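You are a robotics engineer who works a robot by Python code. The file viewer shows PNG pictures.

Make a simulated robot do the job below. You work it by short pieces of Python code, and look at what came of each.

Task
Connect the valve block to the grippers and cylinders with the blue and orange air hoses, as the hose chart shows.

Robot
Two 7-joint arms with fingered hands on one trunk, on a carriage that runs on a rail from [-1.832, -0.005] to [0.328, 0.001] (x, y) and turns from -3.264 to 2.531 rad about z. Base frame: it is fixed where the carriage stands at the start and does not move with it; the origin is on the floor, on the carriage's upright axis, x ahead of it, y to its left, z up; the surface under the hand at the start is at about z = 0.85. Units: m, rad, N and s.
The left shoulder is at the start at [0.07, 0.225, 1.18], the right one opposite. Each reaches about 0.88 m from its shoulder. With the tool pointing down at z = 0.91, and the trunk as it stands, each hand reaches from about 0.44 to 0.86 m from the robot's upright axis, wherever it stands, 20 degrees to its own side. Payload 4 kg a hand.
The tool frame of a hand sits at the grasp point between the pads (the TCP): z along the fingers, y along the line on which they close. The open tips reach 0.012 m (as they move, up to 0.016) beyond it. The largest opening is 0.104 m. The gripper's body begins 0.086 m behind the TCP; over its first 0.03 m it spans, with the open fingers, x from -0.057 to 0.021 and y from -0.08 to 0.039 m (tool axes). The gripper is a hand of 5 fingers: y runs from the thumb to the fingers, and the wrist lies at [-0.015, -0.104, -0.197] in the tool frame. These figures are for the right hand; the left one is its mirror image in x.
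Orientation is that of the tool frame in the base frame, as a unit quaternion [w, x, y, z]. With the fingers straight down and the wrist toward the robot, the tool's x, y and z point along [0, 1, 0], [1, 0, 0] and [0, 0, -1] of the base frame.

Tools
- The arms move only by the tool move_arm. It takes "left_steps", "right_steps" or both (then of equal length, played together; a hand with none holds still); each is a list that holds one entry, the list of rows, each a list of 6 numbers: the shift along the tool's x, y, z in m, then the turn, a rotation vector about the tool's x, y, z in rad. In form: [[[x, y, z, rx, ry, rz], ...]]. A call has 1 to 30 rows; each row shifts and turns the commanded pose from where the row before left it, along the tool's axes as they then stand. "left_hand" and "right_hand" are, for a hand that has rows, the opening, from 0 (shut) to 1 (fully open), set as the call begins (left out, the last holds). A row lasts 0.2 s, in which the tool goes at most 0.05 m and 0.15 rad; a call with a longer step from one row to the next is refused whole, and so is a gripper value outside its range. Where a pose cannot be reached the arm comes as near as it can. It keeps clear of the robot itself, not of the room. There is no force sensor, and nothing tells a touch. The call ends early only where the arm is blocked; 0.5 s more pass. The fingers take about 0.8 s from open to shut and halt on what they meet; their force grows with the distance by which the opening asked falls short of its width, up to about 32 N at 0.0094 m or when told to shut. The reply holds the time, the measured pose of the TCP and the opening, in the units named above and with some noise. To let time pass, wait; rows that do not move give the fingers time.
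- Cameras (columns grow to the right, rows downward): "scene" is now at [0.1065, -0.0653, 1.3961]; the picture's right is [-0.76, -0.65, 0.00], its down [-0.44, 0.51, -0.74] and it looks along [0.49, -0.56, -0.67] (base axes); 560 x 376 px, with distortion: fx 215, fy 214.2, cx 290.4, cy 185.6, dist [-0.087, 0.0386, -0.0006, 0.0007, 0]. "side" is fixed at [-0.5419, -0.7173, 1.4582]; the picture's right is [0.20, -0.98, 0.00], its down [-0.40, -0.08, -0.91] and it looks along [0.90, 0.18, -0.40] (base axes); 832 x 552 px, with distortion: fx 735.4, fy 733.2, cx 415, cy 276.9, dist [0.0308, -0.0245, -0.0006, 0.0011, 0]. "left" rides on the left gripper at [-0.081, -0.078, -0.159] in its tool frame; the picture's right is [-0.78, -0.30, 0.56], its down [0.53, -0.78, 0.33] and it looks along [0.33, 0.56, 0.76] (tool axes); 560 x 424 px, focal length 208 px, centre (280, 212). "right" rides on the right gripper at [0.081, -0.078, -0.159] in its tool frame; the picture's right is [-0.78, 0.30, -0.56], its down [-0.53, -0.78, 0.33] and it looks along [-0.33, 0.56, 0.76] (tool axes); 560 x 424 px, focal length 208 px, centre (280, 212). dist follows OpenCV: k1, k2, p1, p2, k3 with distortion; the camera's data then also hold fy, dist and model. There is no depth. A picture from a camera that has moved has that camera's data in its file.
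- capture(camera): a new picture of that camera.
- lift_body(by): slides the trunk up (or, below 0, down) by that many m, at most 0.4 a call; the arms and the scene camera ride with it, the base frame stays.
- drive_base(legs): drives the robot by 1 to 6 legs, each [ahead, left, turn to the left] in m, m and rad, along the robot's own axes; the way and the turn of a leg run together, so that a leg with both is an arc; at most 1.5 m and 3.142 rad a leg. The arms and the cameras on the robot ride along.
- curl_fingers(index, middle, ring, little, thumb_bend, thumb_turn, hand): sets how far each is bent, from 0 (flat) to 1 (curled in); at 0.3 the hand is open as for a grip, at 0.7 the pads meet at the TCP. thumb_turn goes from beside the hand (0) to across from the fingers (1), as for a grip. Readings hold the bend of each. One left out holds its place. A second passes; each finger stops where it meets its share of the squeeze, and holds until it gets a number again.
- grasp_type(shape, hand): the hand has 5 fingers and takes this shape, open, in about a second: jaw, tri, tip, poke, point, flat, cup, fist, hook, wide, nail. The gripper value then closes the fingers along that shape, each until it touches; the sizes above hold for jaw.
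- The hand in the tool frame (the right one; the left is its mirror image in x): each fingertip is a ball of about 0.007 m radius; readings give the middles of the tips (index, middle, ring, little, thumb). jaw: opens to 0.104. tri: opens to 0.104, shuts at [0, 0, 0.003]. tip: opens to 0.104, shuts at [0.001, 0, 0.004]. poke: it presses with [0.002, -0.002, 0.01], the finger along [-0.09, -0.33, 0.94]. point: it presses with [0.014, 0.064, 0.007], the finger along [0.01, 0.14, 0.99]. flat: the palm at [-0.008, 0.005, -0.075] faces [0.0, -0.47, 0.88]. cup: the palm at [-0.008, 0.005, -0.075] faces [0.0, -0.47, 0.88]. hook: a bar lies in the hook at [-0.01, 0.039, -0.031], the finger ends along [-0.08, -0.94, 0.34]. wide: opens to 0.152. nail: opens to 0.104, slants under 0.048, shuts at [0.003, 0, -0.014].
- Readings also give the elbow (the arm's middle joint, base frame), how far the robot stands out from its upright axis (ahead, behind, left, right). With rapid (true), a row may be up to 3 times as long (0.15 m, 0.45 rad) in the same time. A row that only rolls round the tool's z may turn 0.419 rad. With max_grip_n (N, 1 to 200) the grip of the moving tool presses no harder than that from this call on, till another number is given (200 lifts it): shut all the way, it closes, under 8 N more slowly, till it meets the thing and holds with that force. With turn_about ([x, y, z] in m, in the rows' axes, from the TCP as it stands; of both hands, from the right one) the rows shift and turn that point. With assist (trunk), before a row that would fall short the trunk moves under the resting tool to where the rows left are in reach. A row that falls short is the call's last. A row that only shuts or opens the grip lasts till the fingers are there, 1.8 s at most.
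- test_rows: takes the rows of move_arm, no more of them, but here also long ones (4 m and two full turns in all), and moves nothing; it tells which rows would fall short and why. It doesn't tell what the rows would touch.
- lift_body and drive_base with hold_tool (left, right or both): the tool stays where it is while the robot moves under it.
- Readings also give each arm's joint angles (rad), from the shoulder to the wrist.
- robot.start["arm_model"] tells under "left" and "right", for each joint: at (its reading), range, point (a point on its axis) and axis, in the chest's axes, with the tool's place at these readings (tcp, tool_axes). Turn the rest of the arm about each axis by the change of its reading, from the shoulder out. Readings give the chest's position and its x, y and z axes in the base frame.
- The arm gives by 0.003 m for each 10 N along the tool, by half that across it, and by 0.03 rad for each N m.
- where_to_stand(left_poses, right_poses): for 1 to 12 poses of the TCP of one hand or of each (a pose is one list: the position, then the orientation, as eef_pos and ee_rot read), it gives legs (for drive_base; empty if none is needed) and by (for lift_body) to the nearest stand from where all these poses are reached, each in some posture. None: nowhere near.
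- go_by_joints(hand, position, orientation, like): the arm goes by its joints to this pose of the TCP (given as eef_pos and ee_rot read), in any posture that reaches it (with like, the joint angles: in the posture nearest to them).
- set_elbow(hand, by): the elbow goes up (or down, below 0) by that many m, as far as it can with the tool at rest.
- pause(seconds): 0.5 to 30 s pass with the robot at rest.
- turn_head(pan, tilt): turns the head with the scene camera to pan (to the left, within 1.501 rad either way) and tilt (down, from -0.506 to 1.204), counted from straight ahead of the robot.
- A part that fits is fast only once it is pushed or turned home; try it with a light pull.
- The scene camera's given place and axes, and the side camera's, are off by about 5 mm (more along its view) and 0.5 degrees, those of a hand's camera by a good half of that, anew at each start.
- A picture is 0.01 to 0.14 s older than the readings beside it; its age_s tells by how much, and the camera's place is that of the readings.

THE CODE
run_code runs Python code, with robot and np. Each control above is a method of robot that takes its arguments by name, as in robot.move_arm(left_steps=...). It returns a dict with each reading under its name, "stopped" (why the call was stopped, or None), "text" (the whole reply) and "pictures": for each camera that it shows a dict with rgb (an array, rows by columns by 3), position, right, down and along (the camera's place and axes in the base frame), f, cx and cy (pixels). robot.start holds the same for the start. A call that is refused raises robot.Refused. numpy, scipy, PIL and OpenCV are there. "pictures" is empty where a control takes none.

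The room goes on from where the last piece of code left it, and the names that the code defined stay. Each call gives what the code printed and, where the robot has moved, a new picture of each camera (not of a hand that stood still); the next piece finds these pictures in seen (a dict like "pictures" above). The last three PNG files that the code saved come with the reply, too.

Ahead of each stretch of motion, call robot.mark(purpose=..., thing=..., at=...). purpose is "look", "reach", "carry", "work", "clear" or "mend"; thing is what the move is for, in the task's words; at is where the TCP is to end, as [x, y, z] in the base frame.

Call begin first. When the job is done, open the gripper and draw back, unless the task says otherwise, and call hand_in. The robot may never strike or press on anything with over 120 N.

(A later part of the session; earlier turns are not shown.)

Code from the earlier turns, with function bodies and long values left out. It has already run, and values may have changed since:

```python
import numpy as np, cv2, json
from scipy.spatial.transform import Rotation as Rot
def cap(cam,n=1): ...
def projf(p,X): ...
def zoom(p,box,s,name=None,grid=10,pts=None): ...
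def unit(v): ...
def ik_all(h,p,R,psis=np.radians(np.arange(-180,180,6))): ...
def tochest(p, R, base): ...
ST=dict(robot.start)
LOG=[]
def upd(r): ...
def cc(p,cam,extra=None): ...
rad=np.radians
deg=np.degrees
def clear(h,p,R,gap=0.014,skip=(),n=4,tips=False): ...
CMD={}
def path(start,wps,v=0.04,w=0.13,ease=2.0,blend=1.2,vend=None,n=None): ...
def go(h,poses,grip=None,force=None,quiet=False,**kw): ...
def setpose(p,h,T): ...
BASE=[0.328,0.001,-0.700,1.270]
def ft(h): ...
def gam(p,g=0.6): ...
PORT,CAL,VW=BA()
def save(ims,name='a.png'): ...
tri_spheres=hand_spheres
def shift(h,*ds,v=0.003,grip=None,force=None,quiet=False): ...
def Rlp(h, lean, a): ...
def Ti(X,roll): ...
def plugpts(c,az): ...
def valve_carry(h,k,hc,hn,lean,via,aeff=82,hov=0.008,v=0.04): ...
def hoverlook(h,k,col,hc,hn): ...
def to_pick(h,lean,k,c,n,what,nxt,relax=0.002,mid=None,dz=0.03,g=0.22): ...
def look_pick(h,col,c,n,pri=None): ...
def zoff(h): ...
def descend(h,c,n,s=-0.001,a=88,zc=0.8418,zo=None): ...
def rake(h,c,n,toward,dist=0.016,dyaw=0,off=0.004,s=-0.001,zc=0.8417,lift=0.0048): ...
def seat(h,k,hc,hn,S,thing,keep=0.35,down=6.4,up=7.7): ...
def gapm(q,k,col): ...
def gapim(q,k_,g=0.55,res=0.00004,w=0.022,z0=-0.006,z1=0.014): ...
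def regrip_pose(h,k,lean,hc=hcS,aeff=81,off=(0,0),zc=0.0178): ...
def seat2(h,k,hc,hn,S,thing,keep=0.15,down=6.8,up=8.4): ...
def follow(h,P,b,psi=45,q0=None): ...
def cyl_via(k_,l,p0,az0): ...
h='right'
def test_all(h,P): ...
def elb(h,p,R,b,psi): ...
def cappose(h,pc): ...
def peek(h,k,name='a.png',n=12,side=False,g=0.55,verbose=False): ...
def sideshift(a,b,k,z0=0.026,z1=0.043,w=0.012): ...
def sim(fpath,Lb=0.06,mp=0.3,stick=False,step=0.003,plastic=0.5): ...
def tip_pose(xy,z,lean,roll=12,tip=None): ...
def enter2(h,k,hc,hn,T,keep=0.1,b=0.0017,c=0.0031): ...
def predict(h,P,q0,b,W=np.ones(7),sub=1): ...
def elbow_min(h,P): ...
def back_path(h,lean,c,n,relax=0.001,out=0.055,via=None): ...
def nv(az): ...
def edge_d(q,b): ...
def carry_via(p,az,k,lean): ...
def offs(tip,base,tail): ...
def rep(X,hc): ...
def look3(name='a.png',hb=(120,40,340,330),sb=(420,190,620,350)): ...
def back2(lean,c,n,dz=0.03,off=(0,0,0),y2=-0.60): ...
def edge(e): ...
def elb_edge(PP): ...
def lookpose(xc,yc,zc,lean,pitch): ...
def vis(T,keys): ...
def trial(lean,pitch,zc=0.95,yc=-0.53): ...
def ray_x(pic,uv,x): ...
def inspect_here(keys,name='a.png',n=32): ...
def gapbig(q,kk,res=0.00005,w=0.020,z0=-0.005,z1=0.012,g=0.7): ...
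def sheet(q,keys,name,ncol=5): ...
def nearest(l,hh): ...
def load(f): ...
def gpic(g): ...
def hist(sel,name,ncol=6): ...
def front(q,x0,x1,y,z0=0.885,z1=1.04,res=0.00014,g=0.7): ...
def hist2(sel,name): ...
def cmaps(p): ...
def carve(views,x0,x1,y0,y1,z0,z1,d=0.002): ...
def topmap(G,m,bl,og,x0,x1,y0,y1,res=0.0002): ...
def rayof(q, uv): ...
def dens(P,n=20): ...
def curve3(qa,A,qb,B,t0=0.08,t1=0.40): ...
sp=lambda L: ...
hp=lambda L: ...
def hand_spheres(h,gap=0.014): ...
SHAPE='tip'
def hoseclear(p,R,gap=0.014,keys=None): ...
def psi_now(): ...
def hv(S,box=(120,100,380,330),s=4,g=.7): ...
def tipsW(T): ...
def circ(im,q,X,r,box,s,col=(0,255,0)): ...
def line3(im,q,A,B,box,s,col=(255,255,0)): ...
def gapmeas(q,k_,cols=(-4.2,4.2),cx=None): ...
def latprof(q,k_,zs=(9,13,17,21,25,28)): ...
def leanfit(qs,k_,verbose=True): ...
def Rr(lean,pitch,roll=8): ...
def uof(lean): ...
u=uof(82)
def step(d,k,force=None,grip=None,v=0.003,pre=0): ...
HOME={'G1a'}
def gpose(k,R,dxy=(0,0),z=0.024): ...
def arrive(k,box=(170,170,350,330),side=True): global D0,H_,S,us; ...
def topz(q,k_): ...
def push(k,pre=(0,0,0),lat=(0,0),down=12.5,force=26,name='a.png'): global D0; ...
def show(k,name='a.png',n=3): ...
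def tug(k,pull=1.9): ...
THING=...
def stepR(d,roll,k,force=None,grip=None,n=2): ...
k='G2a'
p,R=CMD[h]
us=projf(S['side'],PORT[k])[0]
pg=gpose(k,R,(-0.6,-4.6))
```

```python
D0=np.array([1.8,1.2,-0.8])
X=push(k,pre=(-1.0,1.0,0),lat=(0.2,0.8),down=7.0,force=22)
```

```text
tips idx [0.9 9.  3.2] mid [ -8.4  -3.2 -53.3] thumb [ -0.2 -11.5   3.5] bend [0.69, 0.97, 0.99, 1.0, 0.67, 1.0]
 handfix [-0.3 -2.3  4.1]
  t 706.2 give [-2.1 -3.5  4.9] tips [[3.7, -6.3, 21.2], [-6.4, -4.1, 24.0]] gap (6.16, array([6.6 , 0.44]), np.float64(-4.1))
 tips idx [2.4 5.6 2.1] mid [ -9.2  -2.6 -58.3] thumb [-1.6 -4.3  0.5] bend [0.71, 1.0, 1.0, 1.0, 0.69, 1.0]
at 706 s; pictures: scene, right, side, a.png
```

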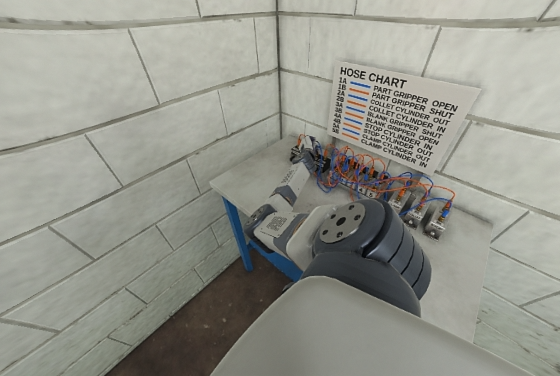

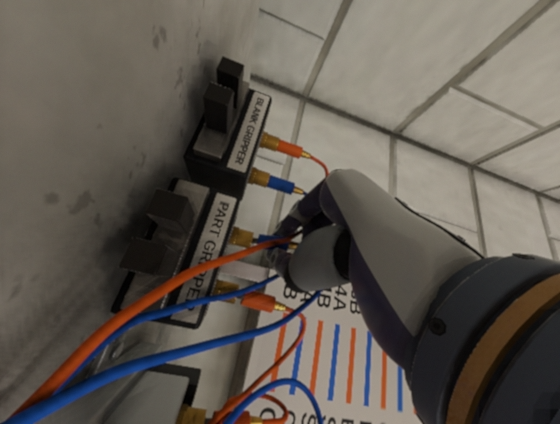

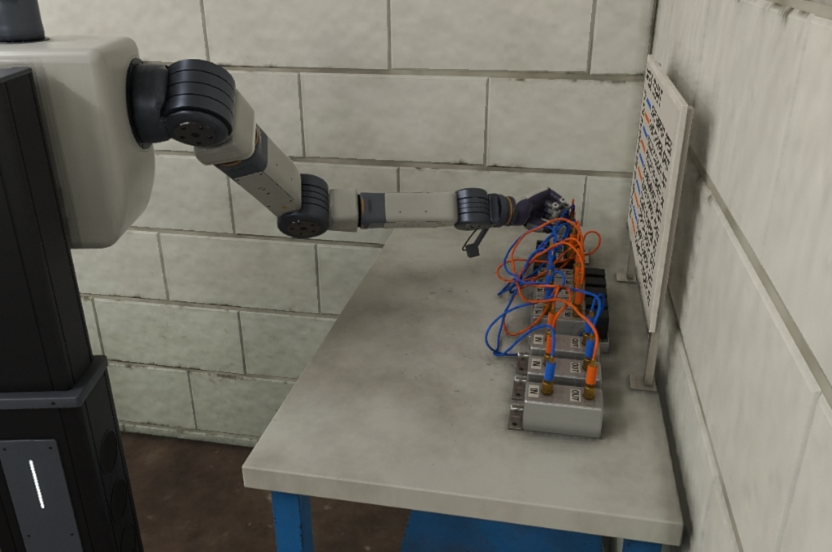

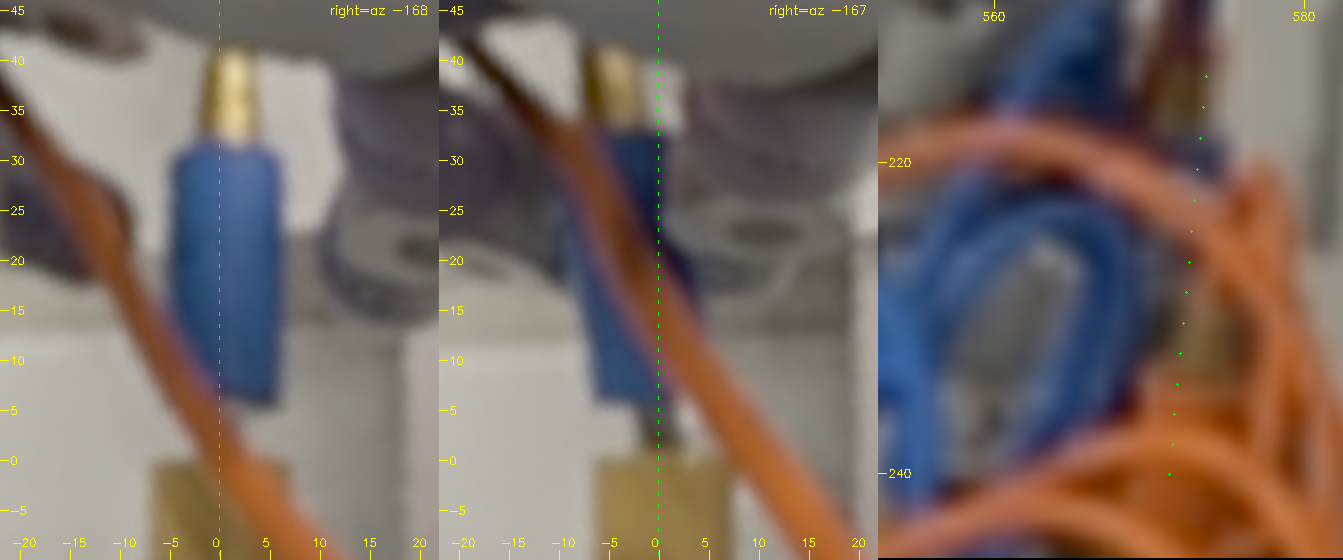

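```python
robot.mark(purpose='mend',thing=THING[k]+': let it stand free',at=[float(x) for x in CMD[h][0]+[0,0,0.005]])
r=shift(h,(0.3,0,5.0),v=0.005,grip=0.21,force=200); ft(h); S=arrive(k)
```

```text
t=707.3 right at [ 0.8882 -0.7552  0.9393] meas-cmd [ 2.3133 -0.181  -2.0582] [0.04 0.07 0.06] fk-cmd [ 0.9  1.1 -0.8] gap 0.0232 q [0.773, 0.272, 1.531, 1.21, 0.208, -0.215, -2.246] elbow [0.6951, -0.257, 1.0264] chest z 1.2566
 tips idx [-0.7 19.7  4.4] mid [ -8.6  -3.2 -49.2] thumb [  0.2 -19.7   2.9] bend [0.61, 0.94, 0.96, 0.97, 0.62, 1.0]
 handfix [ 2.5 -0.2 -1. ]
 tips [[19.7, -9.9, 25.4], [-18.2, -0.9, 19.1]] centre [ 0.8 -5.4 22.2] gap (8.57, array([ 7.8 , -0.77]), np.float64(0.9))
at 707 s; pictures: scene, right, side, a.png
```

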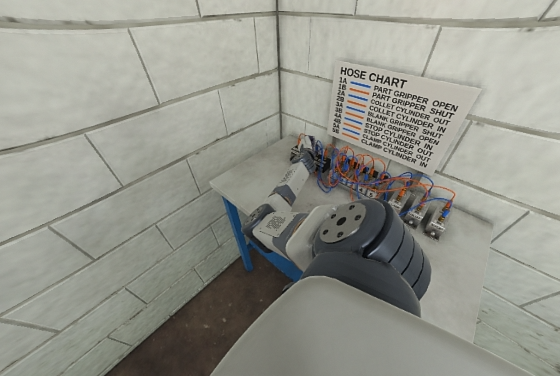

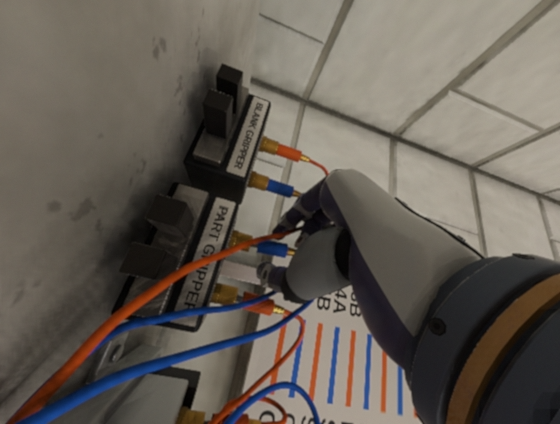

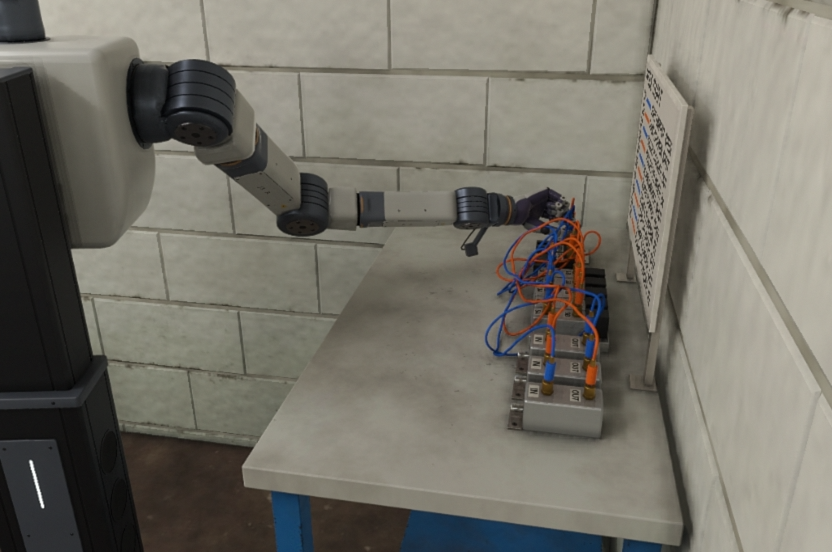

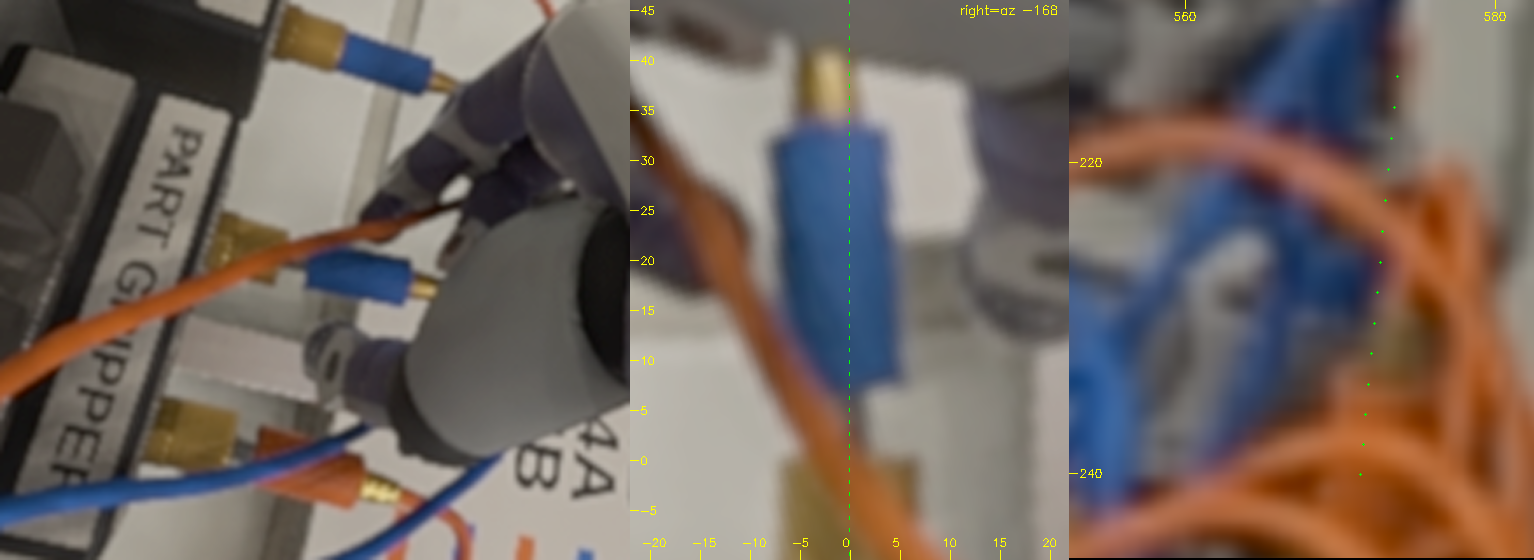

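```python
for e in LOG:
    for hh in ('right','left'):
        if e.get(hh+'_shape')=='tri' and 'cmd' in e and e['cmd'][0]==hh: print(e['t'],hh,e[hh+'_finger_gap'],(np.array(e[hh+'_fingertips'])*1e3).round(1).tolist(),e[hh+'_bend'])
for kk in PORT:
    if kk in HOME: continue
    row=[]
    for lean in (-90,-60,-30,0,30,60,90,120,150):
        R_=Rlp(h,lean,0); p_=PORT[kk]+[0,0,0.015]
        so=ik_all(h,*tochest(p_,R_,BASE),psis=rad(np.arange(-60,120,10.)))
        row.append(len(so))
    print(kk,row)
```

```text
49.6 right 0.0211 [[8.1, 17.7, 4.2], [-9.6, 17.4, 2.5], [-25.3, -6.5, -56.7], [-35.6, -8.7, -62.2], [0.2, -18.8, 3.3]] [0.61, 0.62, 0.95, 0.96, 0.62, 1.0]
51.3 right 0.0206 [[8.1, 17.7, 4.2], [-9.2, 16.3, 3.5], [-25.3, -6.5, -56.7], [-35.6, -8.7, -62.2], [0.2, -18.8, 3.3]] [0.61, 0.64, 0.95, 0.96, 0.62, 1.0]
52.7 right 0.0054 [[8.3, 8.9, 3.4], [-9.1, 9.8, 5.0], [-25.3, -7.1, -59.8], [-36.5, -8.1, -64.7], [-0.6, -11.8, 2.9]] [0.68, 0.68, 0.98, 0.99, 0.68, 1.0]
54.8 right 0.0 [[8.8, 3.0, 4.0], [-8.5, 2.6, 4.1], [-25.8, -7.1, -61.7], [-35.4, -6.4, -67.4], [0.2, -3.9, 1.4]] [0.71, 0.71, 1.0, 1.0, 0.7, 1.0]
62.6 right 0.0223 [[8.9, 18.2, 4.2], [-9.1, 19.1, 3.9], [-24.6, -6.9, -54.9], [-35.9, -8.0, -62.4], [-0.1, -19.3, 2.7]] [0.6, 0.61, 0.95, 0.96, 0.61, 1.0]
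63.8 right 0.0223 [[8.9, 18.2, 4.2], [-9.1, 19.1, 3.9], [-24.6, -6.9, -54.9], [-35.9, -8.0, -62.4], [-0.1, -19.3, 2.7]] [0.6, 0.61, 0.95, 0.96, 0.61, 1.0]
65.4 right 0.0079 [[9.0, 9.1, 3.7], [-9.6, 11.2, 4.5], [-24.7, -7.7, -60.9], [-36.7, -7.6, -67.3], [0.5, -13.0, 2.8]] [0.68, 0.67, 0.99, 1.0, 0.66, 1.0]
67.6 right 0.0078 [[9.0, 9.1, 3.7], [-8.5, 10.4, 4.1], [-25.9, -4.5, -66.3], [-36.5, -6.1, -71.3], [0.5, -13.0, 2.8]] [0.68, 0.67, 1.0, 1.0, 0.66, 1.0]
70.8 right 0.0078 [[9.0, 9.1, 3.7], [-8.5, 10.4, 4.1], [-25.9, -4.5, -66.3], [-36.5, -6.1, -71.3], [0.5, -13.0, 2.8]] [0.68, 0.68, 1.0, 1.0, 0.66, 1.0]
72.0 right 0.0079 [[9.0, 9.1, 3.7], [-8.5, 10.4, 4.1], [-25.9, -4.5, -66.3], [-36.5, -6.1, -71.3], [0.5, -13.0, 2.8]] [0.68, 0.68, 1.0, 1.0, 0.66, 1.0]
73.4 right 0.0078 [[9.0, 9.1, 3.7], [-9.2, 10.8, 3.9], [-25.9, -4.5, -66.3], [-36.5, -6.1, -71.3], [-0.4, -12.8, 3.8]] [0.69, 0.67, 1.0, 1.0, 0.66, 1.0]
74.5 right 0.0055 [[7.9, 9.3, 3.8], [-7.9, 10.2, 3.9], [-25.9, -4.5, -66.3], [-36.5, -6.1, -71.3], [-2.6, -12.4, 2.5]] [0.68, 0.67, 1.0, 1.0, 0.66, 1.0]
75.5 right 0.0053 [[7.5, 9.3, 4.5], [-7.9, 10.2, 3.9], [-25.9, -4.5, -66.3], [-36.5, -6.1, -71.3], [0.4, -13.1, 3.3]] [0.68, 0.68, 1.0, 1.0, 0.66, 1.0]
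76.5 right 0.0053 [[7.5, 9.3, 4.5], [-7.9, 10.2, 3.9], [-25.9, -4.5, -66.3], [-36.5, -6.1, -71.3], [0.1, -14.0, 3.4]] [0.68, 0.68, 1.0, 1.0, 0.66, 1.0]
77.5 right 0.0052 [[7.5, 9.3, 4.5], [-7.9, 10.2, 3.9], [-25.9, -4.5, -66.3], [-36.5, -6.1, -71.3], [1.8, -13.1, 3.0]] [0.67, 0.68, 1.0, 1.0, 0.66, 1.0]
78.3 right 0.0058 [[9.3, 9.2, 4.1], [-7.9, 10.2, 3.9], [-25.9, -4.5, -66.3], [-36.5, -6.1, -71.3], [1.8, -13.1, 3.0]] [0.67, 0.68, 1.0, 1.0, 0.66, 1.0]
81.1 right 0.025 [[8.8, 20.3, 4.9], [-9.3, 19.4, 4.5], [-25.0, -6.9, -55.8], [-36.6, -7.4, -61.0], [-0.2, -21.0, 2.8]] [0.59, 0.6, 0.95, 0.96, 0.6, 1.0]
92.5 right 0.0219 [[10.5, 18.0, 3.1], [-9.6, 17.4, 3.4], [-25.1, -6.8, -55.0], [-36.0, -8.2, -62.2], [-0.2, -18.8, 2.9]] [0.61, 0.62, 0.95, 0.96, 0.61, 1.0]
94.4 right 0.0218 [[10.5, 18.0, 3.1], [-8.8, 21.0, 5.5], [-25.1, -6.8, -55.0], [-36.0, -8.2, -62.2], [0.3, -18.3, 3.2]] [0.61, 0.59, 0.95, 0.96, 0.62, 1.0]
95.4 right 0.0231 [[10.5, 18.0, 3.1], [-7.8, 15.6, 3.4], [-25.1, -6.8, -55.0], [-36.0, -8.2, -62.2], [0.5, -20.9, 2.9]] [0.61, 0.63, 0.95, 0.96, 0.6, 1.0]
96.4 right 0.0055 [[9.1, 8.2, 5.0], [-8.2, 10.7, 5.1], [-25.1, -6.8, -55.0], [-36.0, -8.2, -62.2], [-0.3, -15.6, 4.4]] [0.69, 0.66, 0.95, 0.96, 0.66, 1.0]
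98.4 right 0.0031 [[8.4, 7.6, 5.1], [-9.5, 11.3, 4.3], [-25.1, -5.0, -66.6], [-37.0, -5.6, -69.9], [-0.8, -12.9, 3.3]] [0.68, 0.67, 1.0, 1.0, 0.68, 1.0]
102.1 right 0.0039 [[8.1, 3.1, 2.6], [-9.0, 5.5, 4.0], [-25.1, -5.0, -66.6], [-37.0, -5.6, -69.9], [-0.6, -5.2, 1.2]] [0.71, 0.7, 1.0, 1.0, 0.67, 1.0]
106.6 right 0.0223 [[8.9, 19.6, 4.4], [-8.5, 18.8, 4.8], [-24.8, -6.8, -55.0], [-36.3, -8.2, -62.3], [-0.3, -19.2, 3.0]] [0.61, 0.61, 0.95, 0.96, 0.62, 1.0]
107.9 right 0.0223 [[8.9, 19.6, 4.4], [-8.5, 18.8, 4.8], [-24.8, -6.8, -55.0], [-36.3, -8.2, -62.3], [-0.3, -19.2, 3.0]] [0.61, 0.61, 0.95, 0.96, 0.62, 1.0]
G2a [0, 0, 0, 33, 29, 27, 0, 0, 0]
G2b [0, 0, 33, 32, 41, 33, 32, 0, 0]
1A [33, 33, 39, 40, 43, 36, 47, 47, 0]
2A [18, 28, 43, 39, 42, 34, 47, 47, 0]
3A [16, 30, 41, 38, 42, 37, 47, 38, 38]
4A [16, 30, 41, 38, 33, 36, 47, 38, 28]
5A [18, 28, 41, 33, 29, 32, 42, 32, 22]
1B [0, 33, 32, 41, 45, 40, 49, 0, 0]
2B [0, 33, 41, 40, 42, 44, 49, 0, 0]
3B [33, 44, 42, 39, 43, 46, 47, 52, 0]
4B [28, 43, 41, 40, 39, 46, 49, 53, 0]
5B [24, 42, 42, 39, 34, 46, 49, 53, 0]
C1i [16, 36, 29, 24, 20, 25, 28, 28, 18]
C1o [28, 44, 36, 29, 25, 40, 53, 54, 0]
C2i [20, 33, 22, 22, 21, 27, 16, 24, 12]
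C2o [36, 44, 25, 22, 22, 30, 51, 0, 0]
C3i [26, 24, 21, 21, 21, 23, 14, 22, 8]
C3o [46, 34, 20, 22, 21, 29, 47, 0, 0]
at 707 s; pictures: none, as the robot has not moved
```

```python
def tri_model(gap):
    e=(gap-0.014)/2; S_,names=tri_spheres(h,gap); S_=S_.copy()
    for i,n in enumerate(names):
        if n in('index','mid') and S_[i,2]>-0.04: S_[i,0]+=0.0025
    return S_,names
_hs_tip=hand_spheres
def hand_spheres(h,gap=0.014):
    return tri_model(gap) if SHAPE=='tri' else _hs_tip(h,gap)
p0,R0=CMD[h]; Rv=Rlp(h,0,0); hov=PORT['G2a']+[0.001,0.004,0.100]
W1=(p0+u*0.078+[0,0,-0.006],R0,0.016); W2=(p0+u*0.095+[0,0,0.075],Rr(72,62,5),0.03)
P1=path(CMD[h],[W1,W2,(hov+[0.004,0.035,0.025],Rlp(h,30,22),0.03)],w=0.13)
print(len(P1),test_all(h,P1)); 
P2=path(P1[-1],[(hov,Rv)],v=0.02,w=0.13); print(len(P2),test_all(h,P1+P2))
pr=predict(h,P1+P2,ST[h+'_joint angles'],BASE)
for x in pr[::2]: print(None if x is None else (x[0].round(2),x[1].round(3),round(x[2])))
```

```text
17 every row is in reach
right fingertips at the last pose, as now bent (base frame): [[0.902, -0.731, 1.038], [0.902, -0.706, 1.09], [0.889, -0.709, 1.104], [0.881, -0.712, 1.114], [0.884, -0.698, 1.039]]
7 every row is in reach
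right fingertips at the last pose, as now bent (base frame): [[0.89, -0.767, 1.012], [0.882, -0.746, 1.065], [0.865, -0.742, 1.073], [0.853, -0.741, 1.079], [0.89, -0.729, 1.013]]
(array([ 0.29,  0.42,  0.94,  1.23, -0.74, -0.44, -0.52]), array([ 0.579, -0.328,  0.967]), 0)
(array([ 0.29,  0.35,  0.94,  1.31, -0.78, -0.47, -0.52]), array([ 0.579, -0.306,  0.958]), -2)
(array([ 0.31,  0.27,  0.92,  1.38, -0.84, -0.49, -0.51]), array([ 0.579, -0.28 ,  0.95 ]), -6)
(array([ 0.37,  0.26,  0.88,  1.48, -0.78, -0.69, -0.61]), array([ 0.597, -0.27 ,  0.956]), -8)
(array([ 0.54,  0.29,  0.88,  1.52, -0.79, -0.94, -0.68]), array([ 0.645, -0.268,  0.985]), -15)
(array([ 0.7 ,  0.34,  0.93,  1.42, -0.87, -1.05, -0.56]), array([ 0.684, -0.276,  1.02 ]), -22)
(array([ 0.84,  0.41,  0.97,  1.29, -0.93, -1.15, -0.41]), array([ 0.712, -0.295,  1.059]), -28)
(array([ 0.98,  0.51,  1.  ,  1.13, -0.99, -1.24, -0.25]), array([ 0.729, -0.321,  1.102]), -34)
(array([ 1.04,  0.57,  1.02,  1.04, -1.01, -1.29, -0.16]), array([ 0.733, -0.337,  1.124]), -36)
(array([ 1.06,  0.59,  1.04,  1.  , -1.02, -1.28, -0.03]), array([ 0.732, -0.343,  1.13 ]), -38)
(array([ 1.08,  0.63,  1.09,  0.94, -1.06, -1.26,  0.21]), array([ 0.729, -0.356,  1.139]), -41)
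(array([ 1.1 ,  0.67,  1.13,  0.88, -1.07, -1.25,  0.43]), array([ 0.726, -0.367,  1.146]), -44)
at 707 s; pictures: scene, side
```

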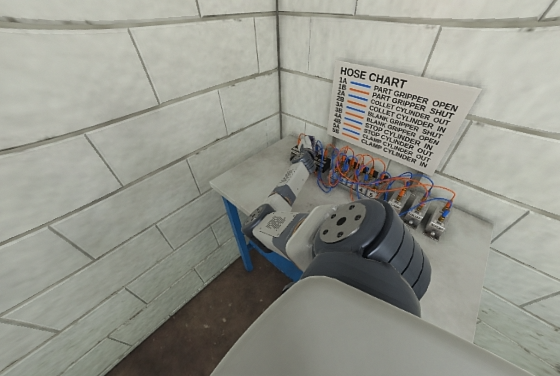

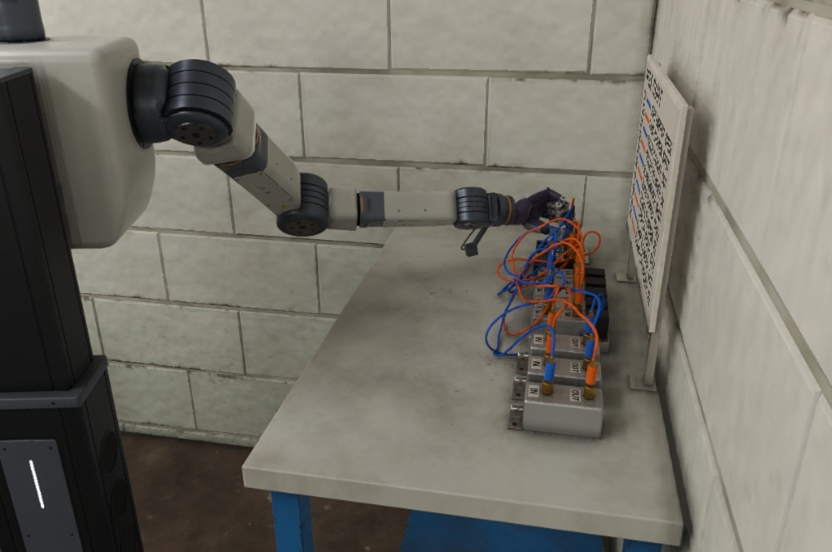

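```python
robot.mark(purpose='mend',thing=THING[k]+': come round to grip it from above',at=[float(x) for x in hov])
r=go(h,path(CMD[h],[W1],ease=1.4)); S=peek(h,k,name=None)
save([hv(S,(130,150,370,370),3.6),S['ims'][0],zoom(gam(S['side'],.7),(us[0]-65,us[1]-50,us[0]+20,us[1]+25),7,pts=[us])],'a.png'); SG2=S
```

```text
t=709.3 right at [ 0.8983 -0.6762  0.9352] meas-cmd [ 1.5578  1.5781 -0.1582] [-0.06  0.09 -0.06] fk-cmd [ 1.9  1.1 -0.8] gap 0.0218 q [0.827, 0.054, 1.545, 1.403, 0.195, -0.194, -2.299] elbow [0.698, -0.1796, 1.0249] chest z 1.2551
 handfix [1.5 1.6 0.2]
at 709 s; pictures: scene, right, side, a.png
```

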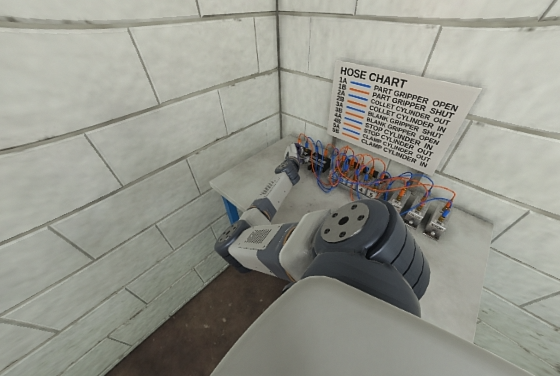

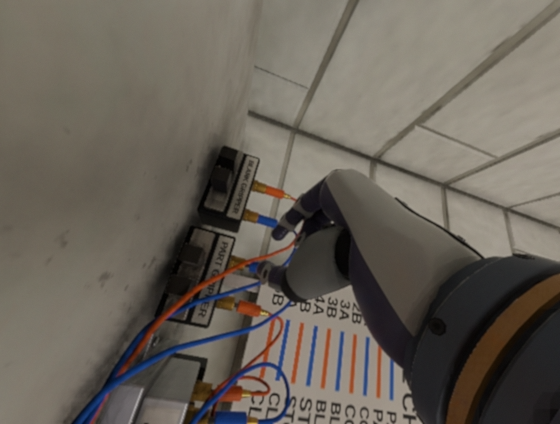

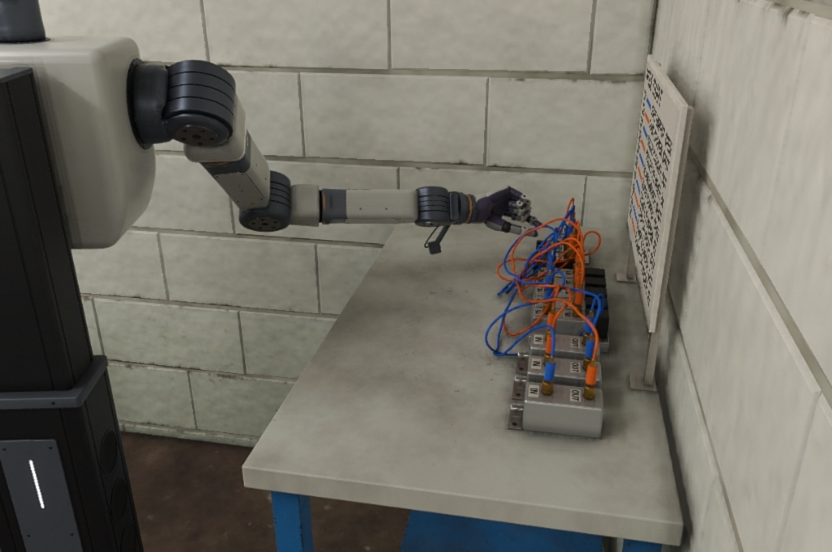

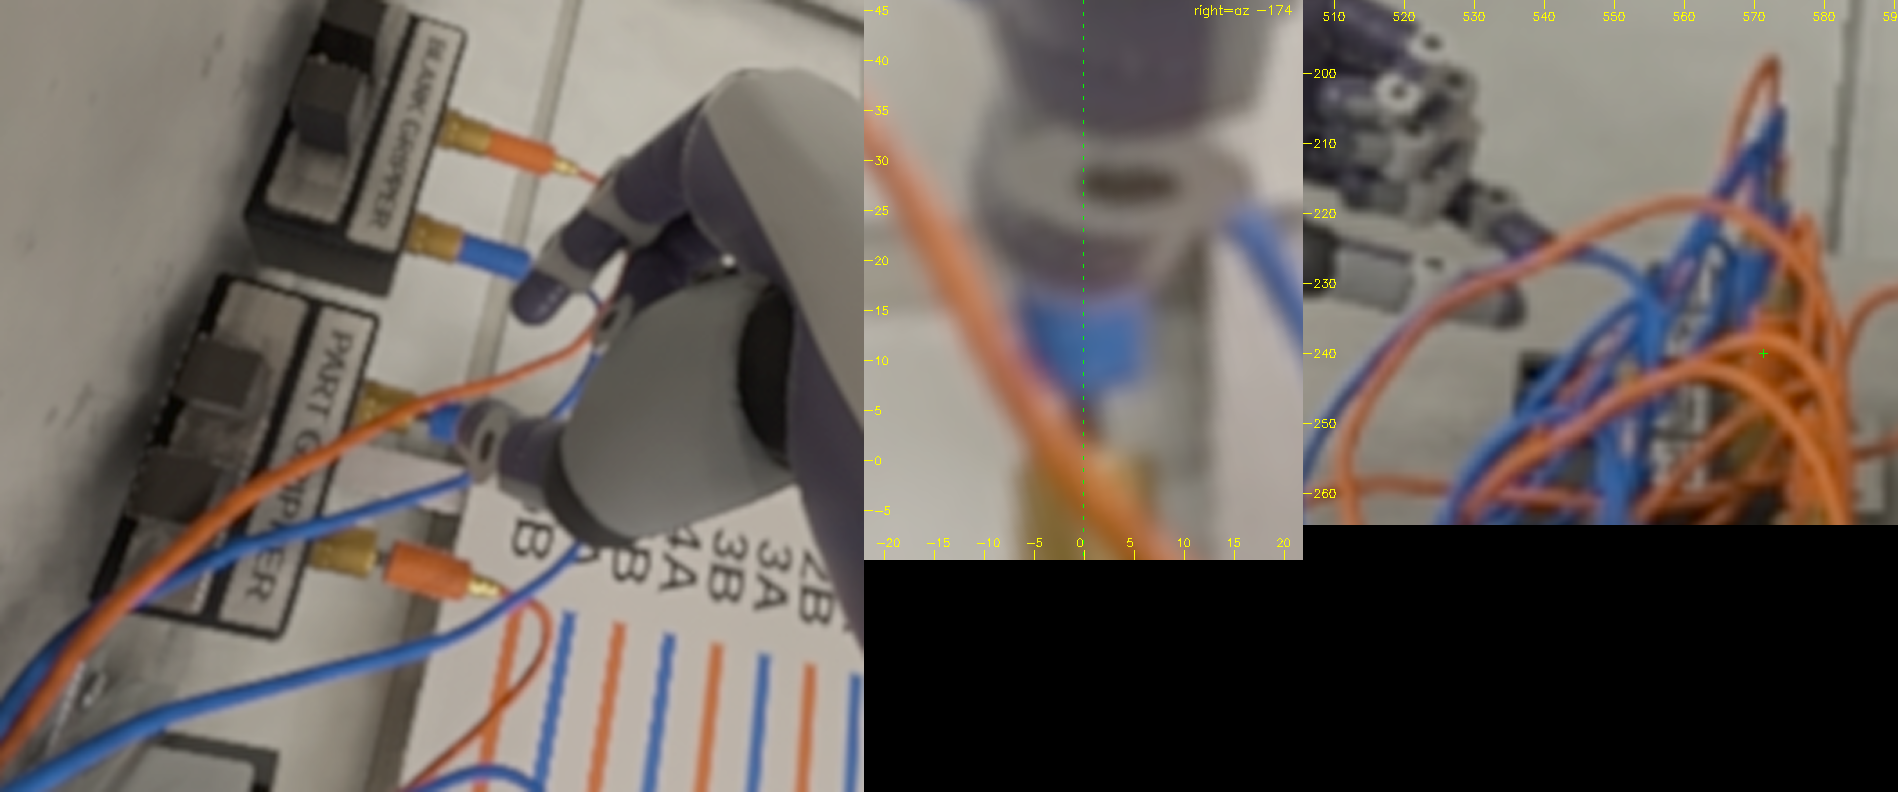

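```python
P=path(CMD[h],[(CMD[h][0]+u*0.012+[0,0,0.075],Rr(74,63,5),0.03),(hov+[0.004,0.035,0.03],Rlp(h,32,24),0.03),(hov+[0,0,0.005],Rv,0.02)],w=0.13)
print(len(P),test_all(h,P)); SHAPE='tip'; print(sorted([clear(h,a,b,0.022,(),1)[0] for a,b in P])[:2])
r=go(h,P)
r=upd(robot.grasp_type(shape='tri',hand=h)); SHAPE='tri'; ft(h)
S=peek(h,k,name=None)
save([hv(S,(130,100,430,380),3.4)],'a.png'); SV1=S
```

```text
18 every row is in reach
right fingertips at the last pose, as now bent (base frame): [[0.89, -0.766, 1.017], [0.882, -0.745, 1.068], [0.865, -0.742, 1.077], [0.854, -0.741, 1.083], [0.89, -0.729, 1.018]]
[(0.0373, 'table', 'cam'), (0.0581, 'chart', 'index')]
t=713.3 right at [ 0.8896 -0.7485  1.0218] meas-cmd [ 1.4629  0.7891 -0.4086] [ 0.11 -0.23  0.11] fk-cmd [ 2.1  1.2 -0.7] gap 0.0218 q [2.053, 0.806, 2.337, 0.873, -0.106, 0.621, -2.182] elbow [0.7076, -0.3992, 1.3448] chest z 1.2546
 tips idx [ 8.6 58.3  3. ] mid [-9.4 54.5  4.8] thumb [ -0.2 -59.2   1.6] bend [0.32, 0.34, 0.95, 0.96, 0.33, 0.98]
 handfix [ 5.1 -1.2 -1.5]
at 718 s; pictures: scene, right, side, a.png
```

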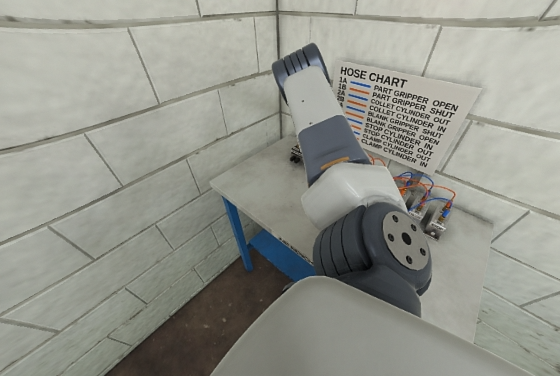

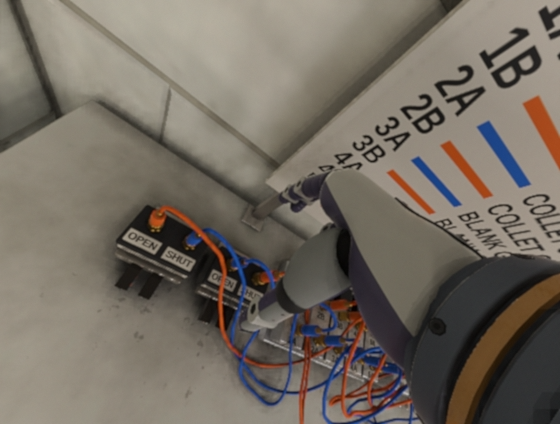

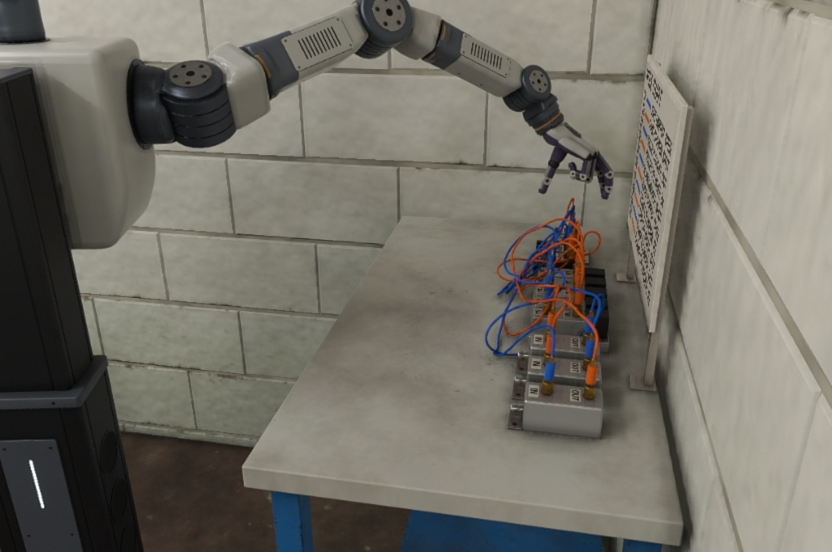

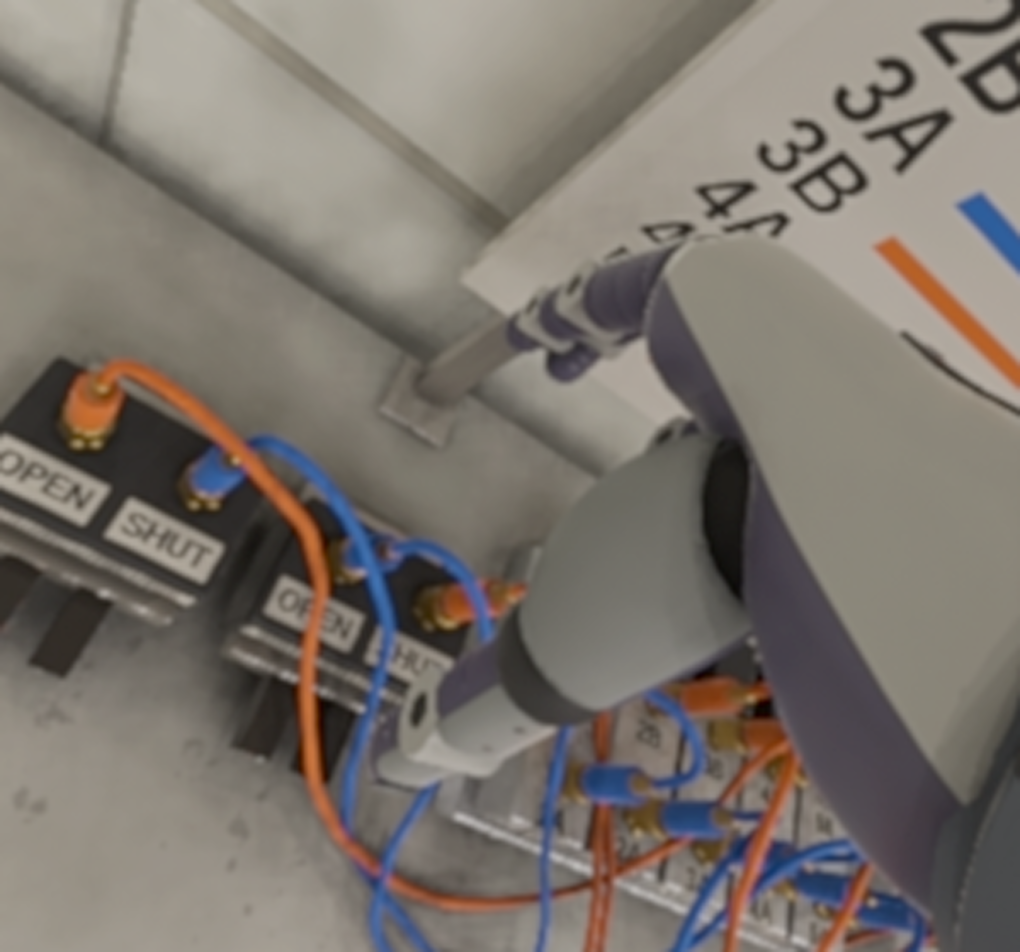

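```python
def eye(n=12):
    pc=cap(h,n); Tc=cappose(h,pc); T=(Tc[0],CMD[h][1]); q=cc(setpose(pc,h,T),h)
    return dict(q=q,T=T,d=(Tc[0]-CMD[h][0])*1e3,rot=deg(Rot.from_matrix(Tc[1]@CMD[h][1].T).as_rotvec()),side=cc(cap('side',10),'side',VW['side']),pc=pc)
def plugwire(im,q,k_,box,s,gap=0.005,top=(0,0),col=(0,255,0)):
    c=PORT[k_]; n=unit(np.array([top[0]*1e-3,top[1]*1e-3,0.046])); b=c-np.array([0,0,0.004]); th=np.linspace(0,2*np.pi,20,endpoint=False)
    e1=unit(np.cross(n,[0,1,0])); e2=np.cross(n,e1); pts=[c+0.007*np.array([np.cos(a),np.sin(a),0]) for a in th]
    for hgt,r_ in ((gap+0.004,0.0056),(gap+0.030,0.0056),(gap+0.040,0.0022)): pts+=[b+n*hgt+r_*(np.cos(a)*e1+np.sin(a)*e2) for a in th]
    for a,b_ in projf(q,np.array(pts)): cv2.circle(im,(int(round((a-int(box[0])+.5)*s)),int(round((b_-int(box[1])+.5)*s))),1,col,-1)
def portview(q,k_,s=11,half=26,gap=None,top=(0,0),g=.6,zc=0.018):
    uv=projf(q,PORT[k_]+[0,0,zc])[0]; box=(int(uv[0]-half),int(uv[1]-half),int(uv[0]-half)+2*half,int(uv[1]-half)+2*half); im=zoom(gam(q,g),box,s)
    if gap is not None: plugwire(im,q,k_,box,s,gap,top)
    return im
E=eye(); print(E['d'],E['rot'])
save([np.vstack([np.hstack([portview(E['q'],kk,gap=gp,top=tp,s=10,half=22) for kk,gp,tp in (('G1a',0,(0,0)),('G1b',0,(0,0)),('G2a',0.0075,(2,6)),('G2b',0.006,(-2,0)))]),np.hstack([portview(E['q'],kk,s=10,half=22) for kk in ('G1a','G1b','G2a','G2b')])])],'a.png')
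hp2=lambda L:[(130+(X+.5)/3.4-.5,100+(Y+.5)/3.4-.5) for X,Y in L]
hp3=lambda L:[(130+(X+.5)/3.6-.5,150+(Y+.5)/3.6-.5) for X,Y in L]
def pr3(o_):
    for o in o_: print('  ',[(((a-PORT[k])*1e3).round(0).tolist()) for a,b in o])
print('orange'); pr3(curve3(E['q'],hp2([(180,390),(240,450),(295,505),(320,560),(315,620),(303,690),(312,770),(335,835),(400,885),(480,905)]),SG2['q'],hp3([(630,250),(600,320),(560,358),(480,385),(400,412),(320,452),(230,503),(150,570),(80,655),(0,760)])))
print('blue G1b'); pr3(curve3(E['q'],hp2([(270,440),(320,475),(360,540),(385,610),(385,665),(360,740),(345,800),(365,865)]),SG2['q'],hp3([(585,290),(603,320),(595,360),(550,415),(470,478),(380,510),(280,540),(180,575),(100,615),(0,715)])))
```

```text
[ 2.0759  2.7022 -0.6904] [ 0.0685 -0.045   0.1378]
orange
   []
   [[62.0, 10.0, 59.0]]
   [[40.0, 13.0, 51.0]]
   [[21.0, 20.0, 35.0], [21.0, 19.0, 33.0], [20.0, 19.0, 32.0], [20.0, 19.0, 31.0], [20.0, 18.0, 30.0], [20.0, 18.0, 28.0]]
   [[9.0, 33.0, 17.0], [9.0, 33.0, 16.0], [9.0, 32.0, 15.0], [8.0, 32.0, 14.0], [8.0, 32.0, 12.0], [7.0, 31.0, 10.0]]
   [[-2.0, 51.0, 1.0], [-3.0, 51.0, -0.0], [-3.0, 51.0, -1.0], [-3.0, 51.0, -3.0], [-4.0, 51.0, -4.0]]
   [[-27.0, 71.0, -28.0], [-27.0, 71.0, -28.0], [-28.0, 71.0, -29.0]]
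   [[-54.0, 87.0, -48.0]]
   []
   []
blue G1b
   [[56.0, 0.0, 53.0]]
   [[39.0, 4.0, 58.0]]
   [[16.0, 12.0, 47.0]]
   [[-8.0, 23.0, 29.0], [-8.0, 23.0, 28.0]]
   [[-21.0, 36.0, 16.0], [-21.0, 36.0, 15.0], [-22.0, 35.0, 13.0], [-23.0, 35.0, 11.0], [-23.0, 35.0, 10.0], [-24.0, 34.0, 9.0], [-24.0, 34.0, 8.0], [-25.0, 34.0, 7.0], [-25.0, 34.0, 5.0], [-26.0, 34.0, 4.0], [-26.0, 33.0, 3.0], [-27.0, 33.0, 2.0], [-28.0, 33.0, -1.0]]
   [[-29.0, 58.0, 1.0], [-30.0, 58.0, -1.0], [-30.0, 58.0, -2.0], [-30.0, 58.0, -3.0], [-31.0, 58.0, -5.0], [-31.0, 58.0, -6.0], [-32.0, 58.0, -7.0], [-32.0, 58.0, -8.0], [-33.0, 58.0, -9.0], [-33.0, 57.0, -10.0], [-34.0, 57.0, -11.0], [-34.0, 57.0, -12.0], [-35.0, 57.0, -13.0], [-35.0, 57.0, -15.0], [-35.0, 57.0, -16.0], [-36.0, 57.0, -17.0], [-36.0, 57.0, -18.0], [-37.0, 56.0, -20.0], [-38.0, 56.0, -21.0], [-38.0, 56.0, -23.0]]
   [[-43.0, 76.0, -27.0], [-44.0, 76.0, -28.0], [-44.0, 76.0, -28.0], [-44.0, 76.0, -29.0], [-46.0, 76.0, -33.0], [-47.0, 76.0, -34.0], [-47.0, 76.0, -35.0], [-47.0, 76.0, -36.0], [-48.0, 76.0, -37.0], [-48.0, 76.0, -38.0], [-49.0, 76.0, -39.0], [-49.0, 75.0, -40.0], [-49.0, 75.0, -41.0], [-50.0, 75.0, -42.0], [-50.0, 75.0, -43.0]]
   []
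at 722 s; pictures: a.png
```

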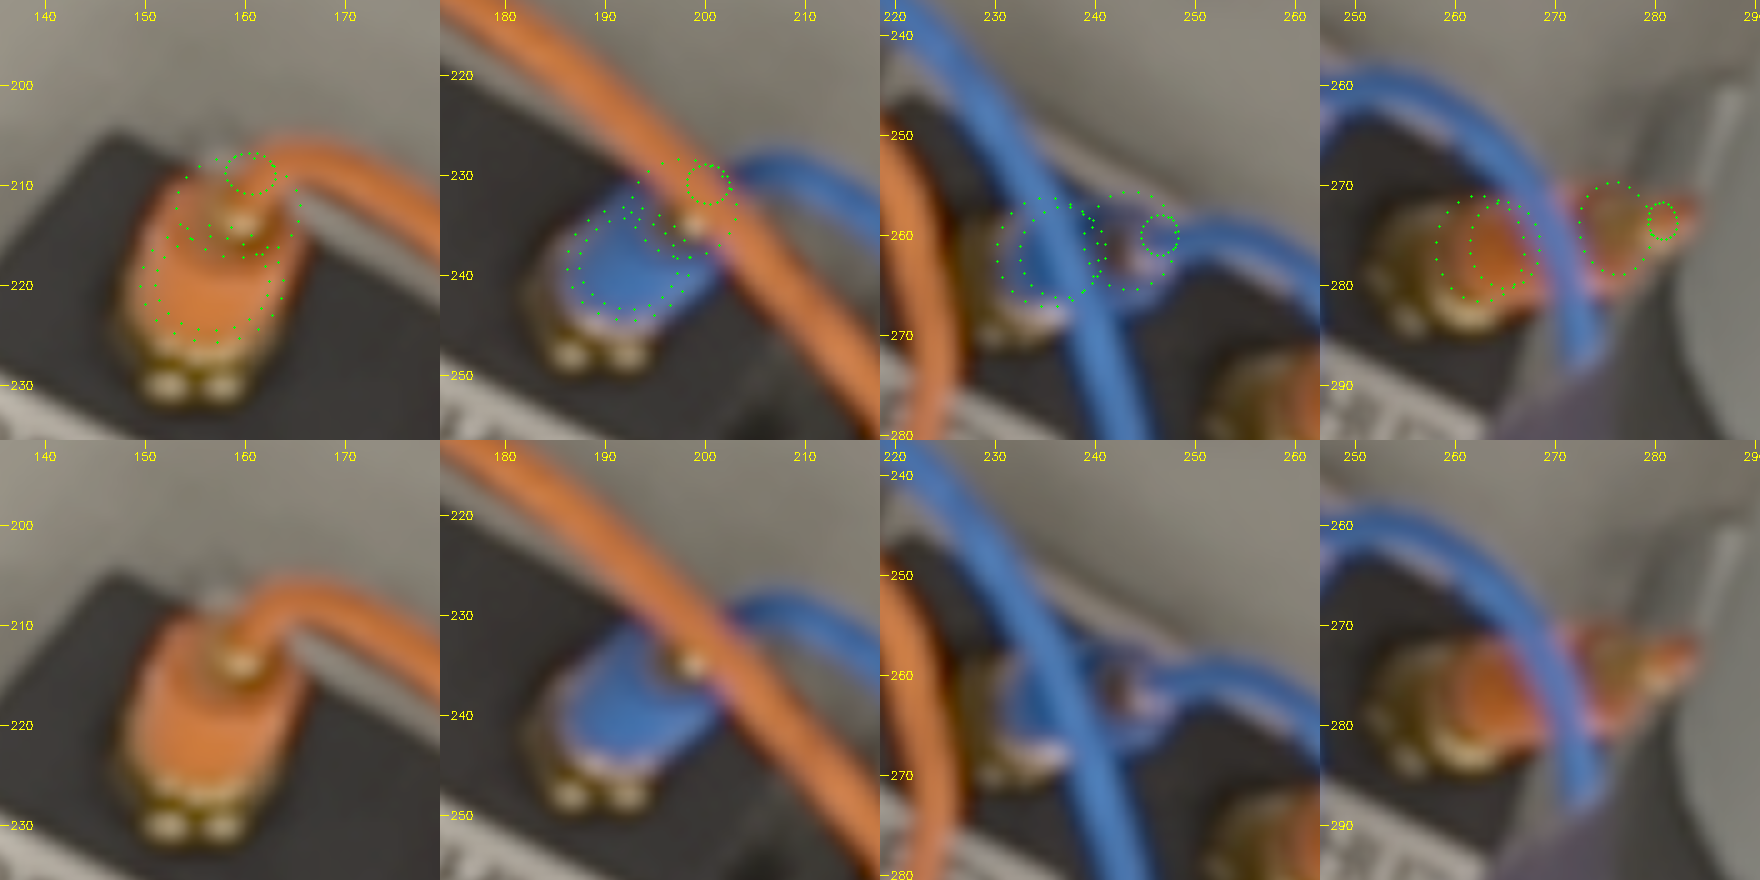

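```python
OFF=np.array([1.9,1.0,-0.6])*1e-3; TRIC=np.array([0,0.001,0.0036])
def vpose(k,R,dxy=(0,0),z=0.024): return PORT[k]+[dxy[0]*1e-3,dxy[1]*1e-3,z]-R@TRIC-OFF
R=Rv; pg=vpose(k,R,(1.0,3.4),0.025); print(clear(h,pg,R,0.066,(k,),3))
robot.mark(purpose='reach',thing=THING[k]+', to press it home',at=[float(x) for x in pg])
r=go(h,path(CMD[h],[(pg+[0,0,0.03],R,0.02),(pg,R,0.009)],ease=1.4),grip=0.66,quiet=True)
r=go(h,[CMD[h]]*2,grip=0.2); ft(h)
def vlook(k,gap=None,top=(0,0),name='a.png',box=(190,170,350,330)):
    global E
    E=eye(); tw=(np.array(ST[h+'_fingertips'])[[0,1,4]]@E['T'][1].T+E['T'][0]-PORT[k])*1e3; print(' d',E['d'].round(1),'tips',tw.round(1).tolist())
    us=projf(E['side'],PORT[k])[0]; s=560/(0.13*735/np.linalg.norm(PORT[k]-E['side']['position'])); hw=280/s
    bx=(us[0]-hw,us[1]-1.6*hw,us[0]+hw*.8,us[1]+0.4*hw); i2=zoom(gam(E['side'],.7),bx,s,grid=20); line3(i2,E['side'],PORT[k],PORT[k]+[0,0,0.055],bx,s,(0,255,0))
    E['im']=portview(E['q'],k,gap=gap,top=top,s=9,half=31,g=.5); save([hv(E,box,3.5),E['im'],i2],name); return E
E=vlook(k,0.0075,(2,6))
```

```text
[(0.0261, 'G2b', 'ring'), (0.0386, 'G2', 'thumb'), (0.0475, 'chart', 'mid')]
t=726.2 right at [ 0.8873 -0.7472  0.9459] meas-cmd [ 1.0629  2.6891 -0.5086] [ 0.11 -0.11  0.11] fk-cmd [-0.1  1.1 -0.2] gap 0.0215 q [1.782, 0.812, 2.375, 0.81, 0.141, 0.55, -2.241] elbow [0.7283, -0.4, 1.2856] chest z 1.2534
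 tips idx [ 8.  18.1  2.9] mid [-9.3 17.8  4.3] thumb [ -0.5 -18.4   2.7] bend [0.62, 0.62, 0.95, 0.96, 0.62, 1.0]
 d [-0.1  3.1 -0.3] tips [[7.0, -11.6, 26.0], [-10.3, -11.3, 24.6], [-1.5, 24.9, 26.2]]
at 726 s; pictures: scene, right, side, a.png
```

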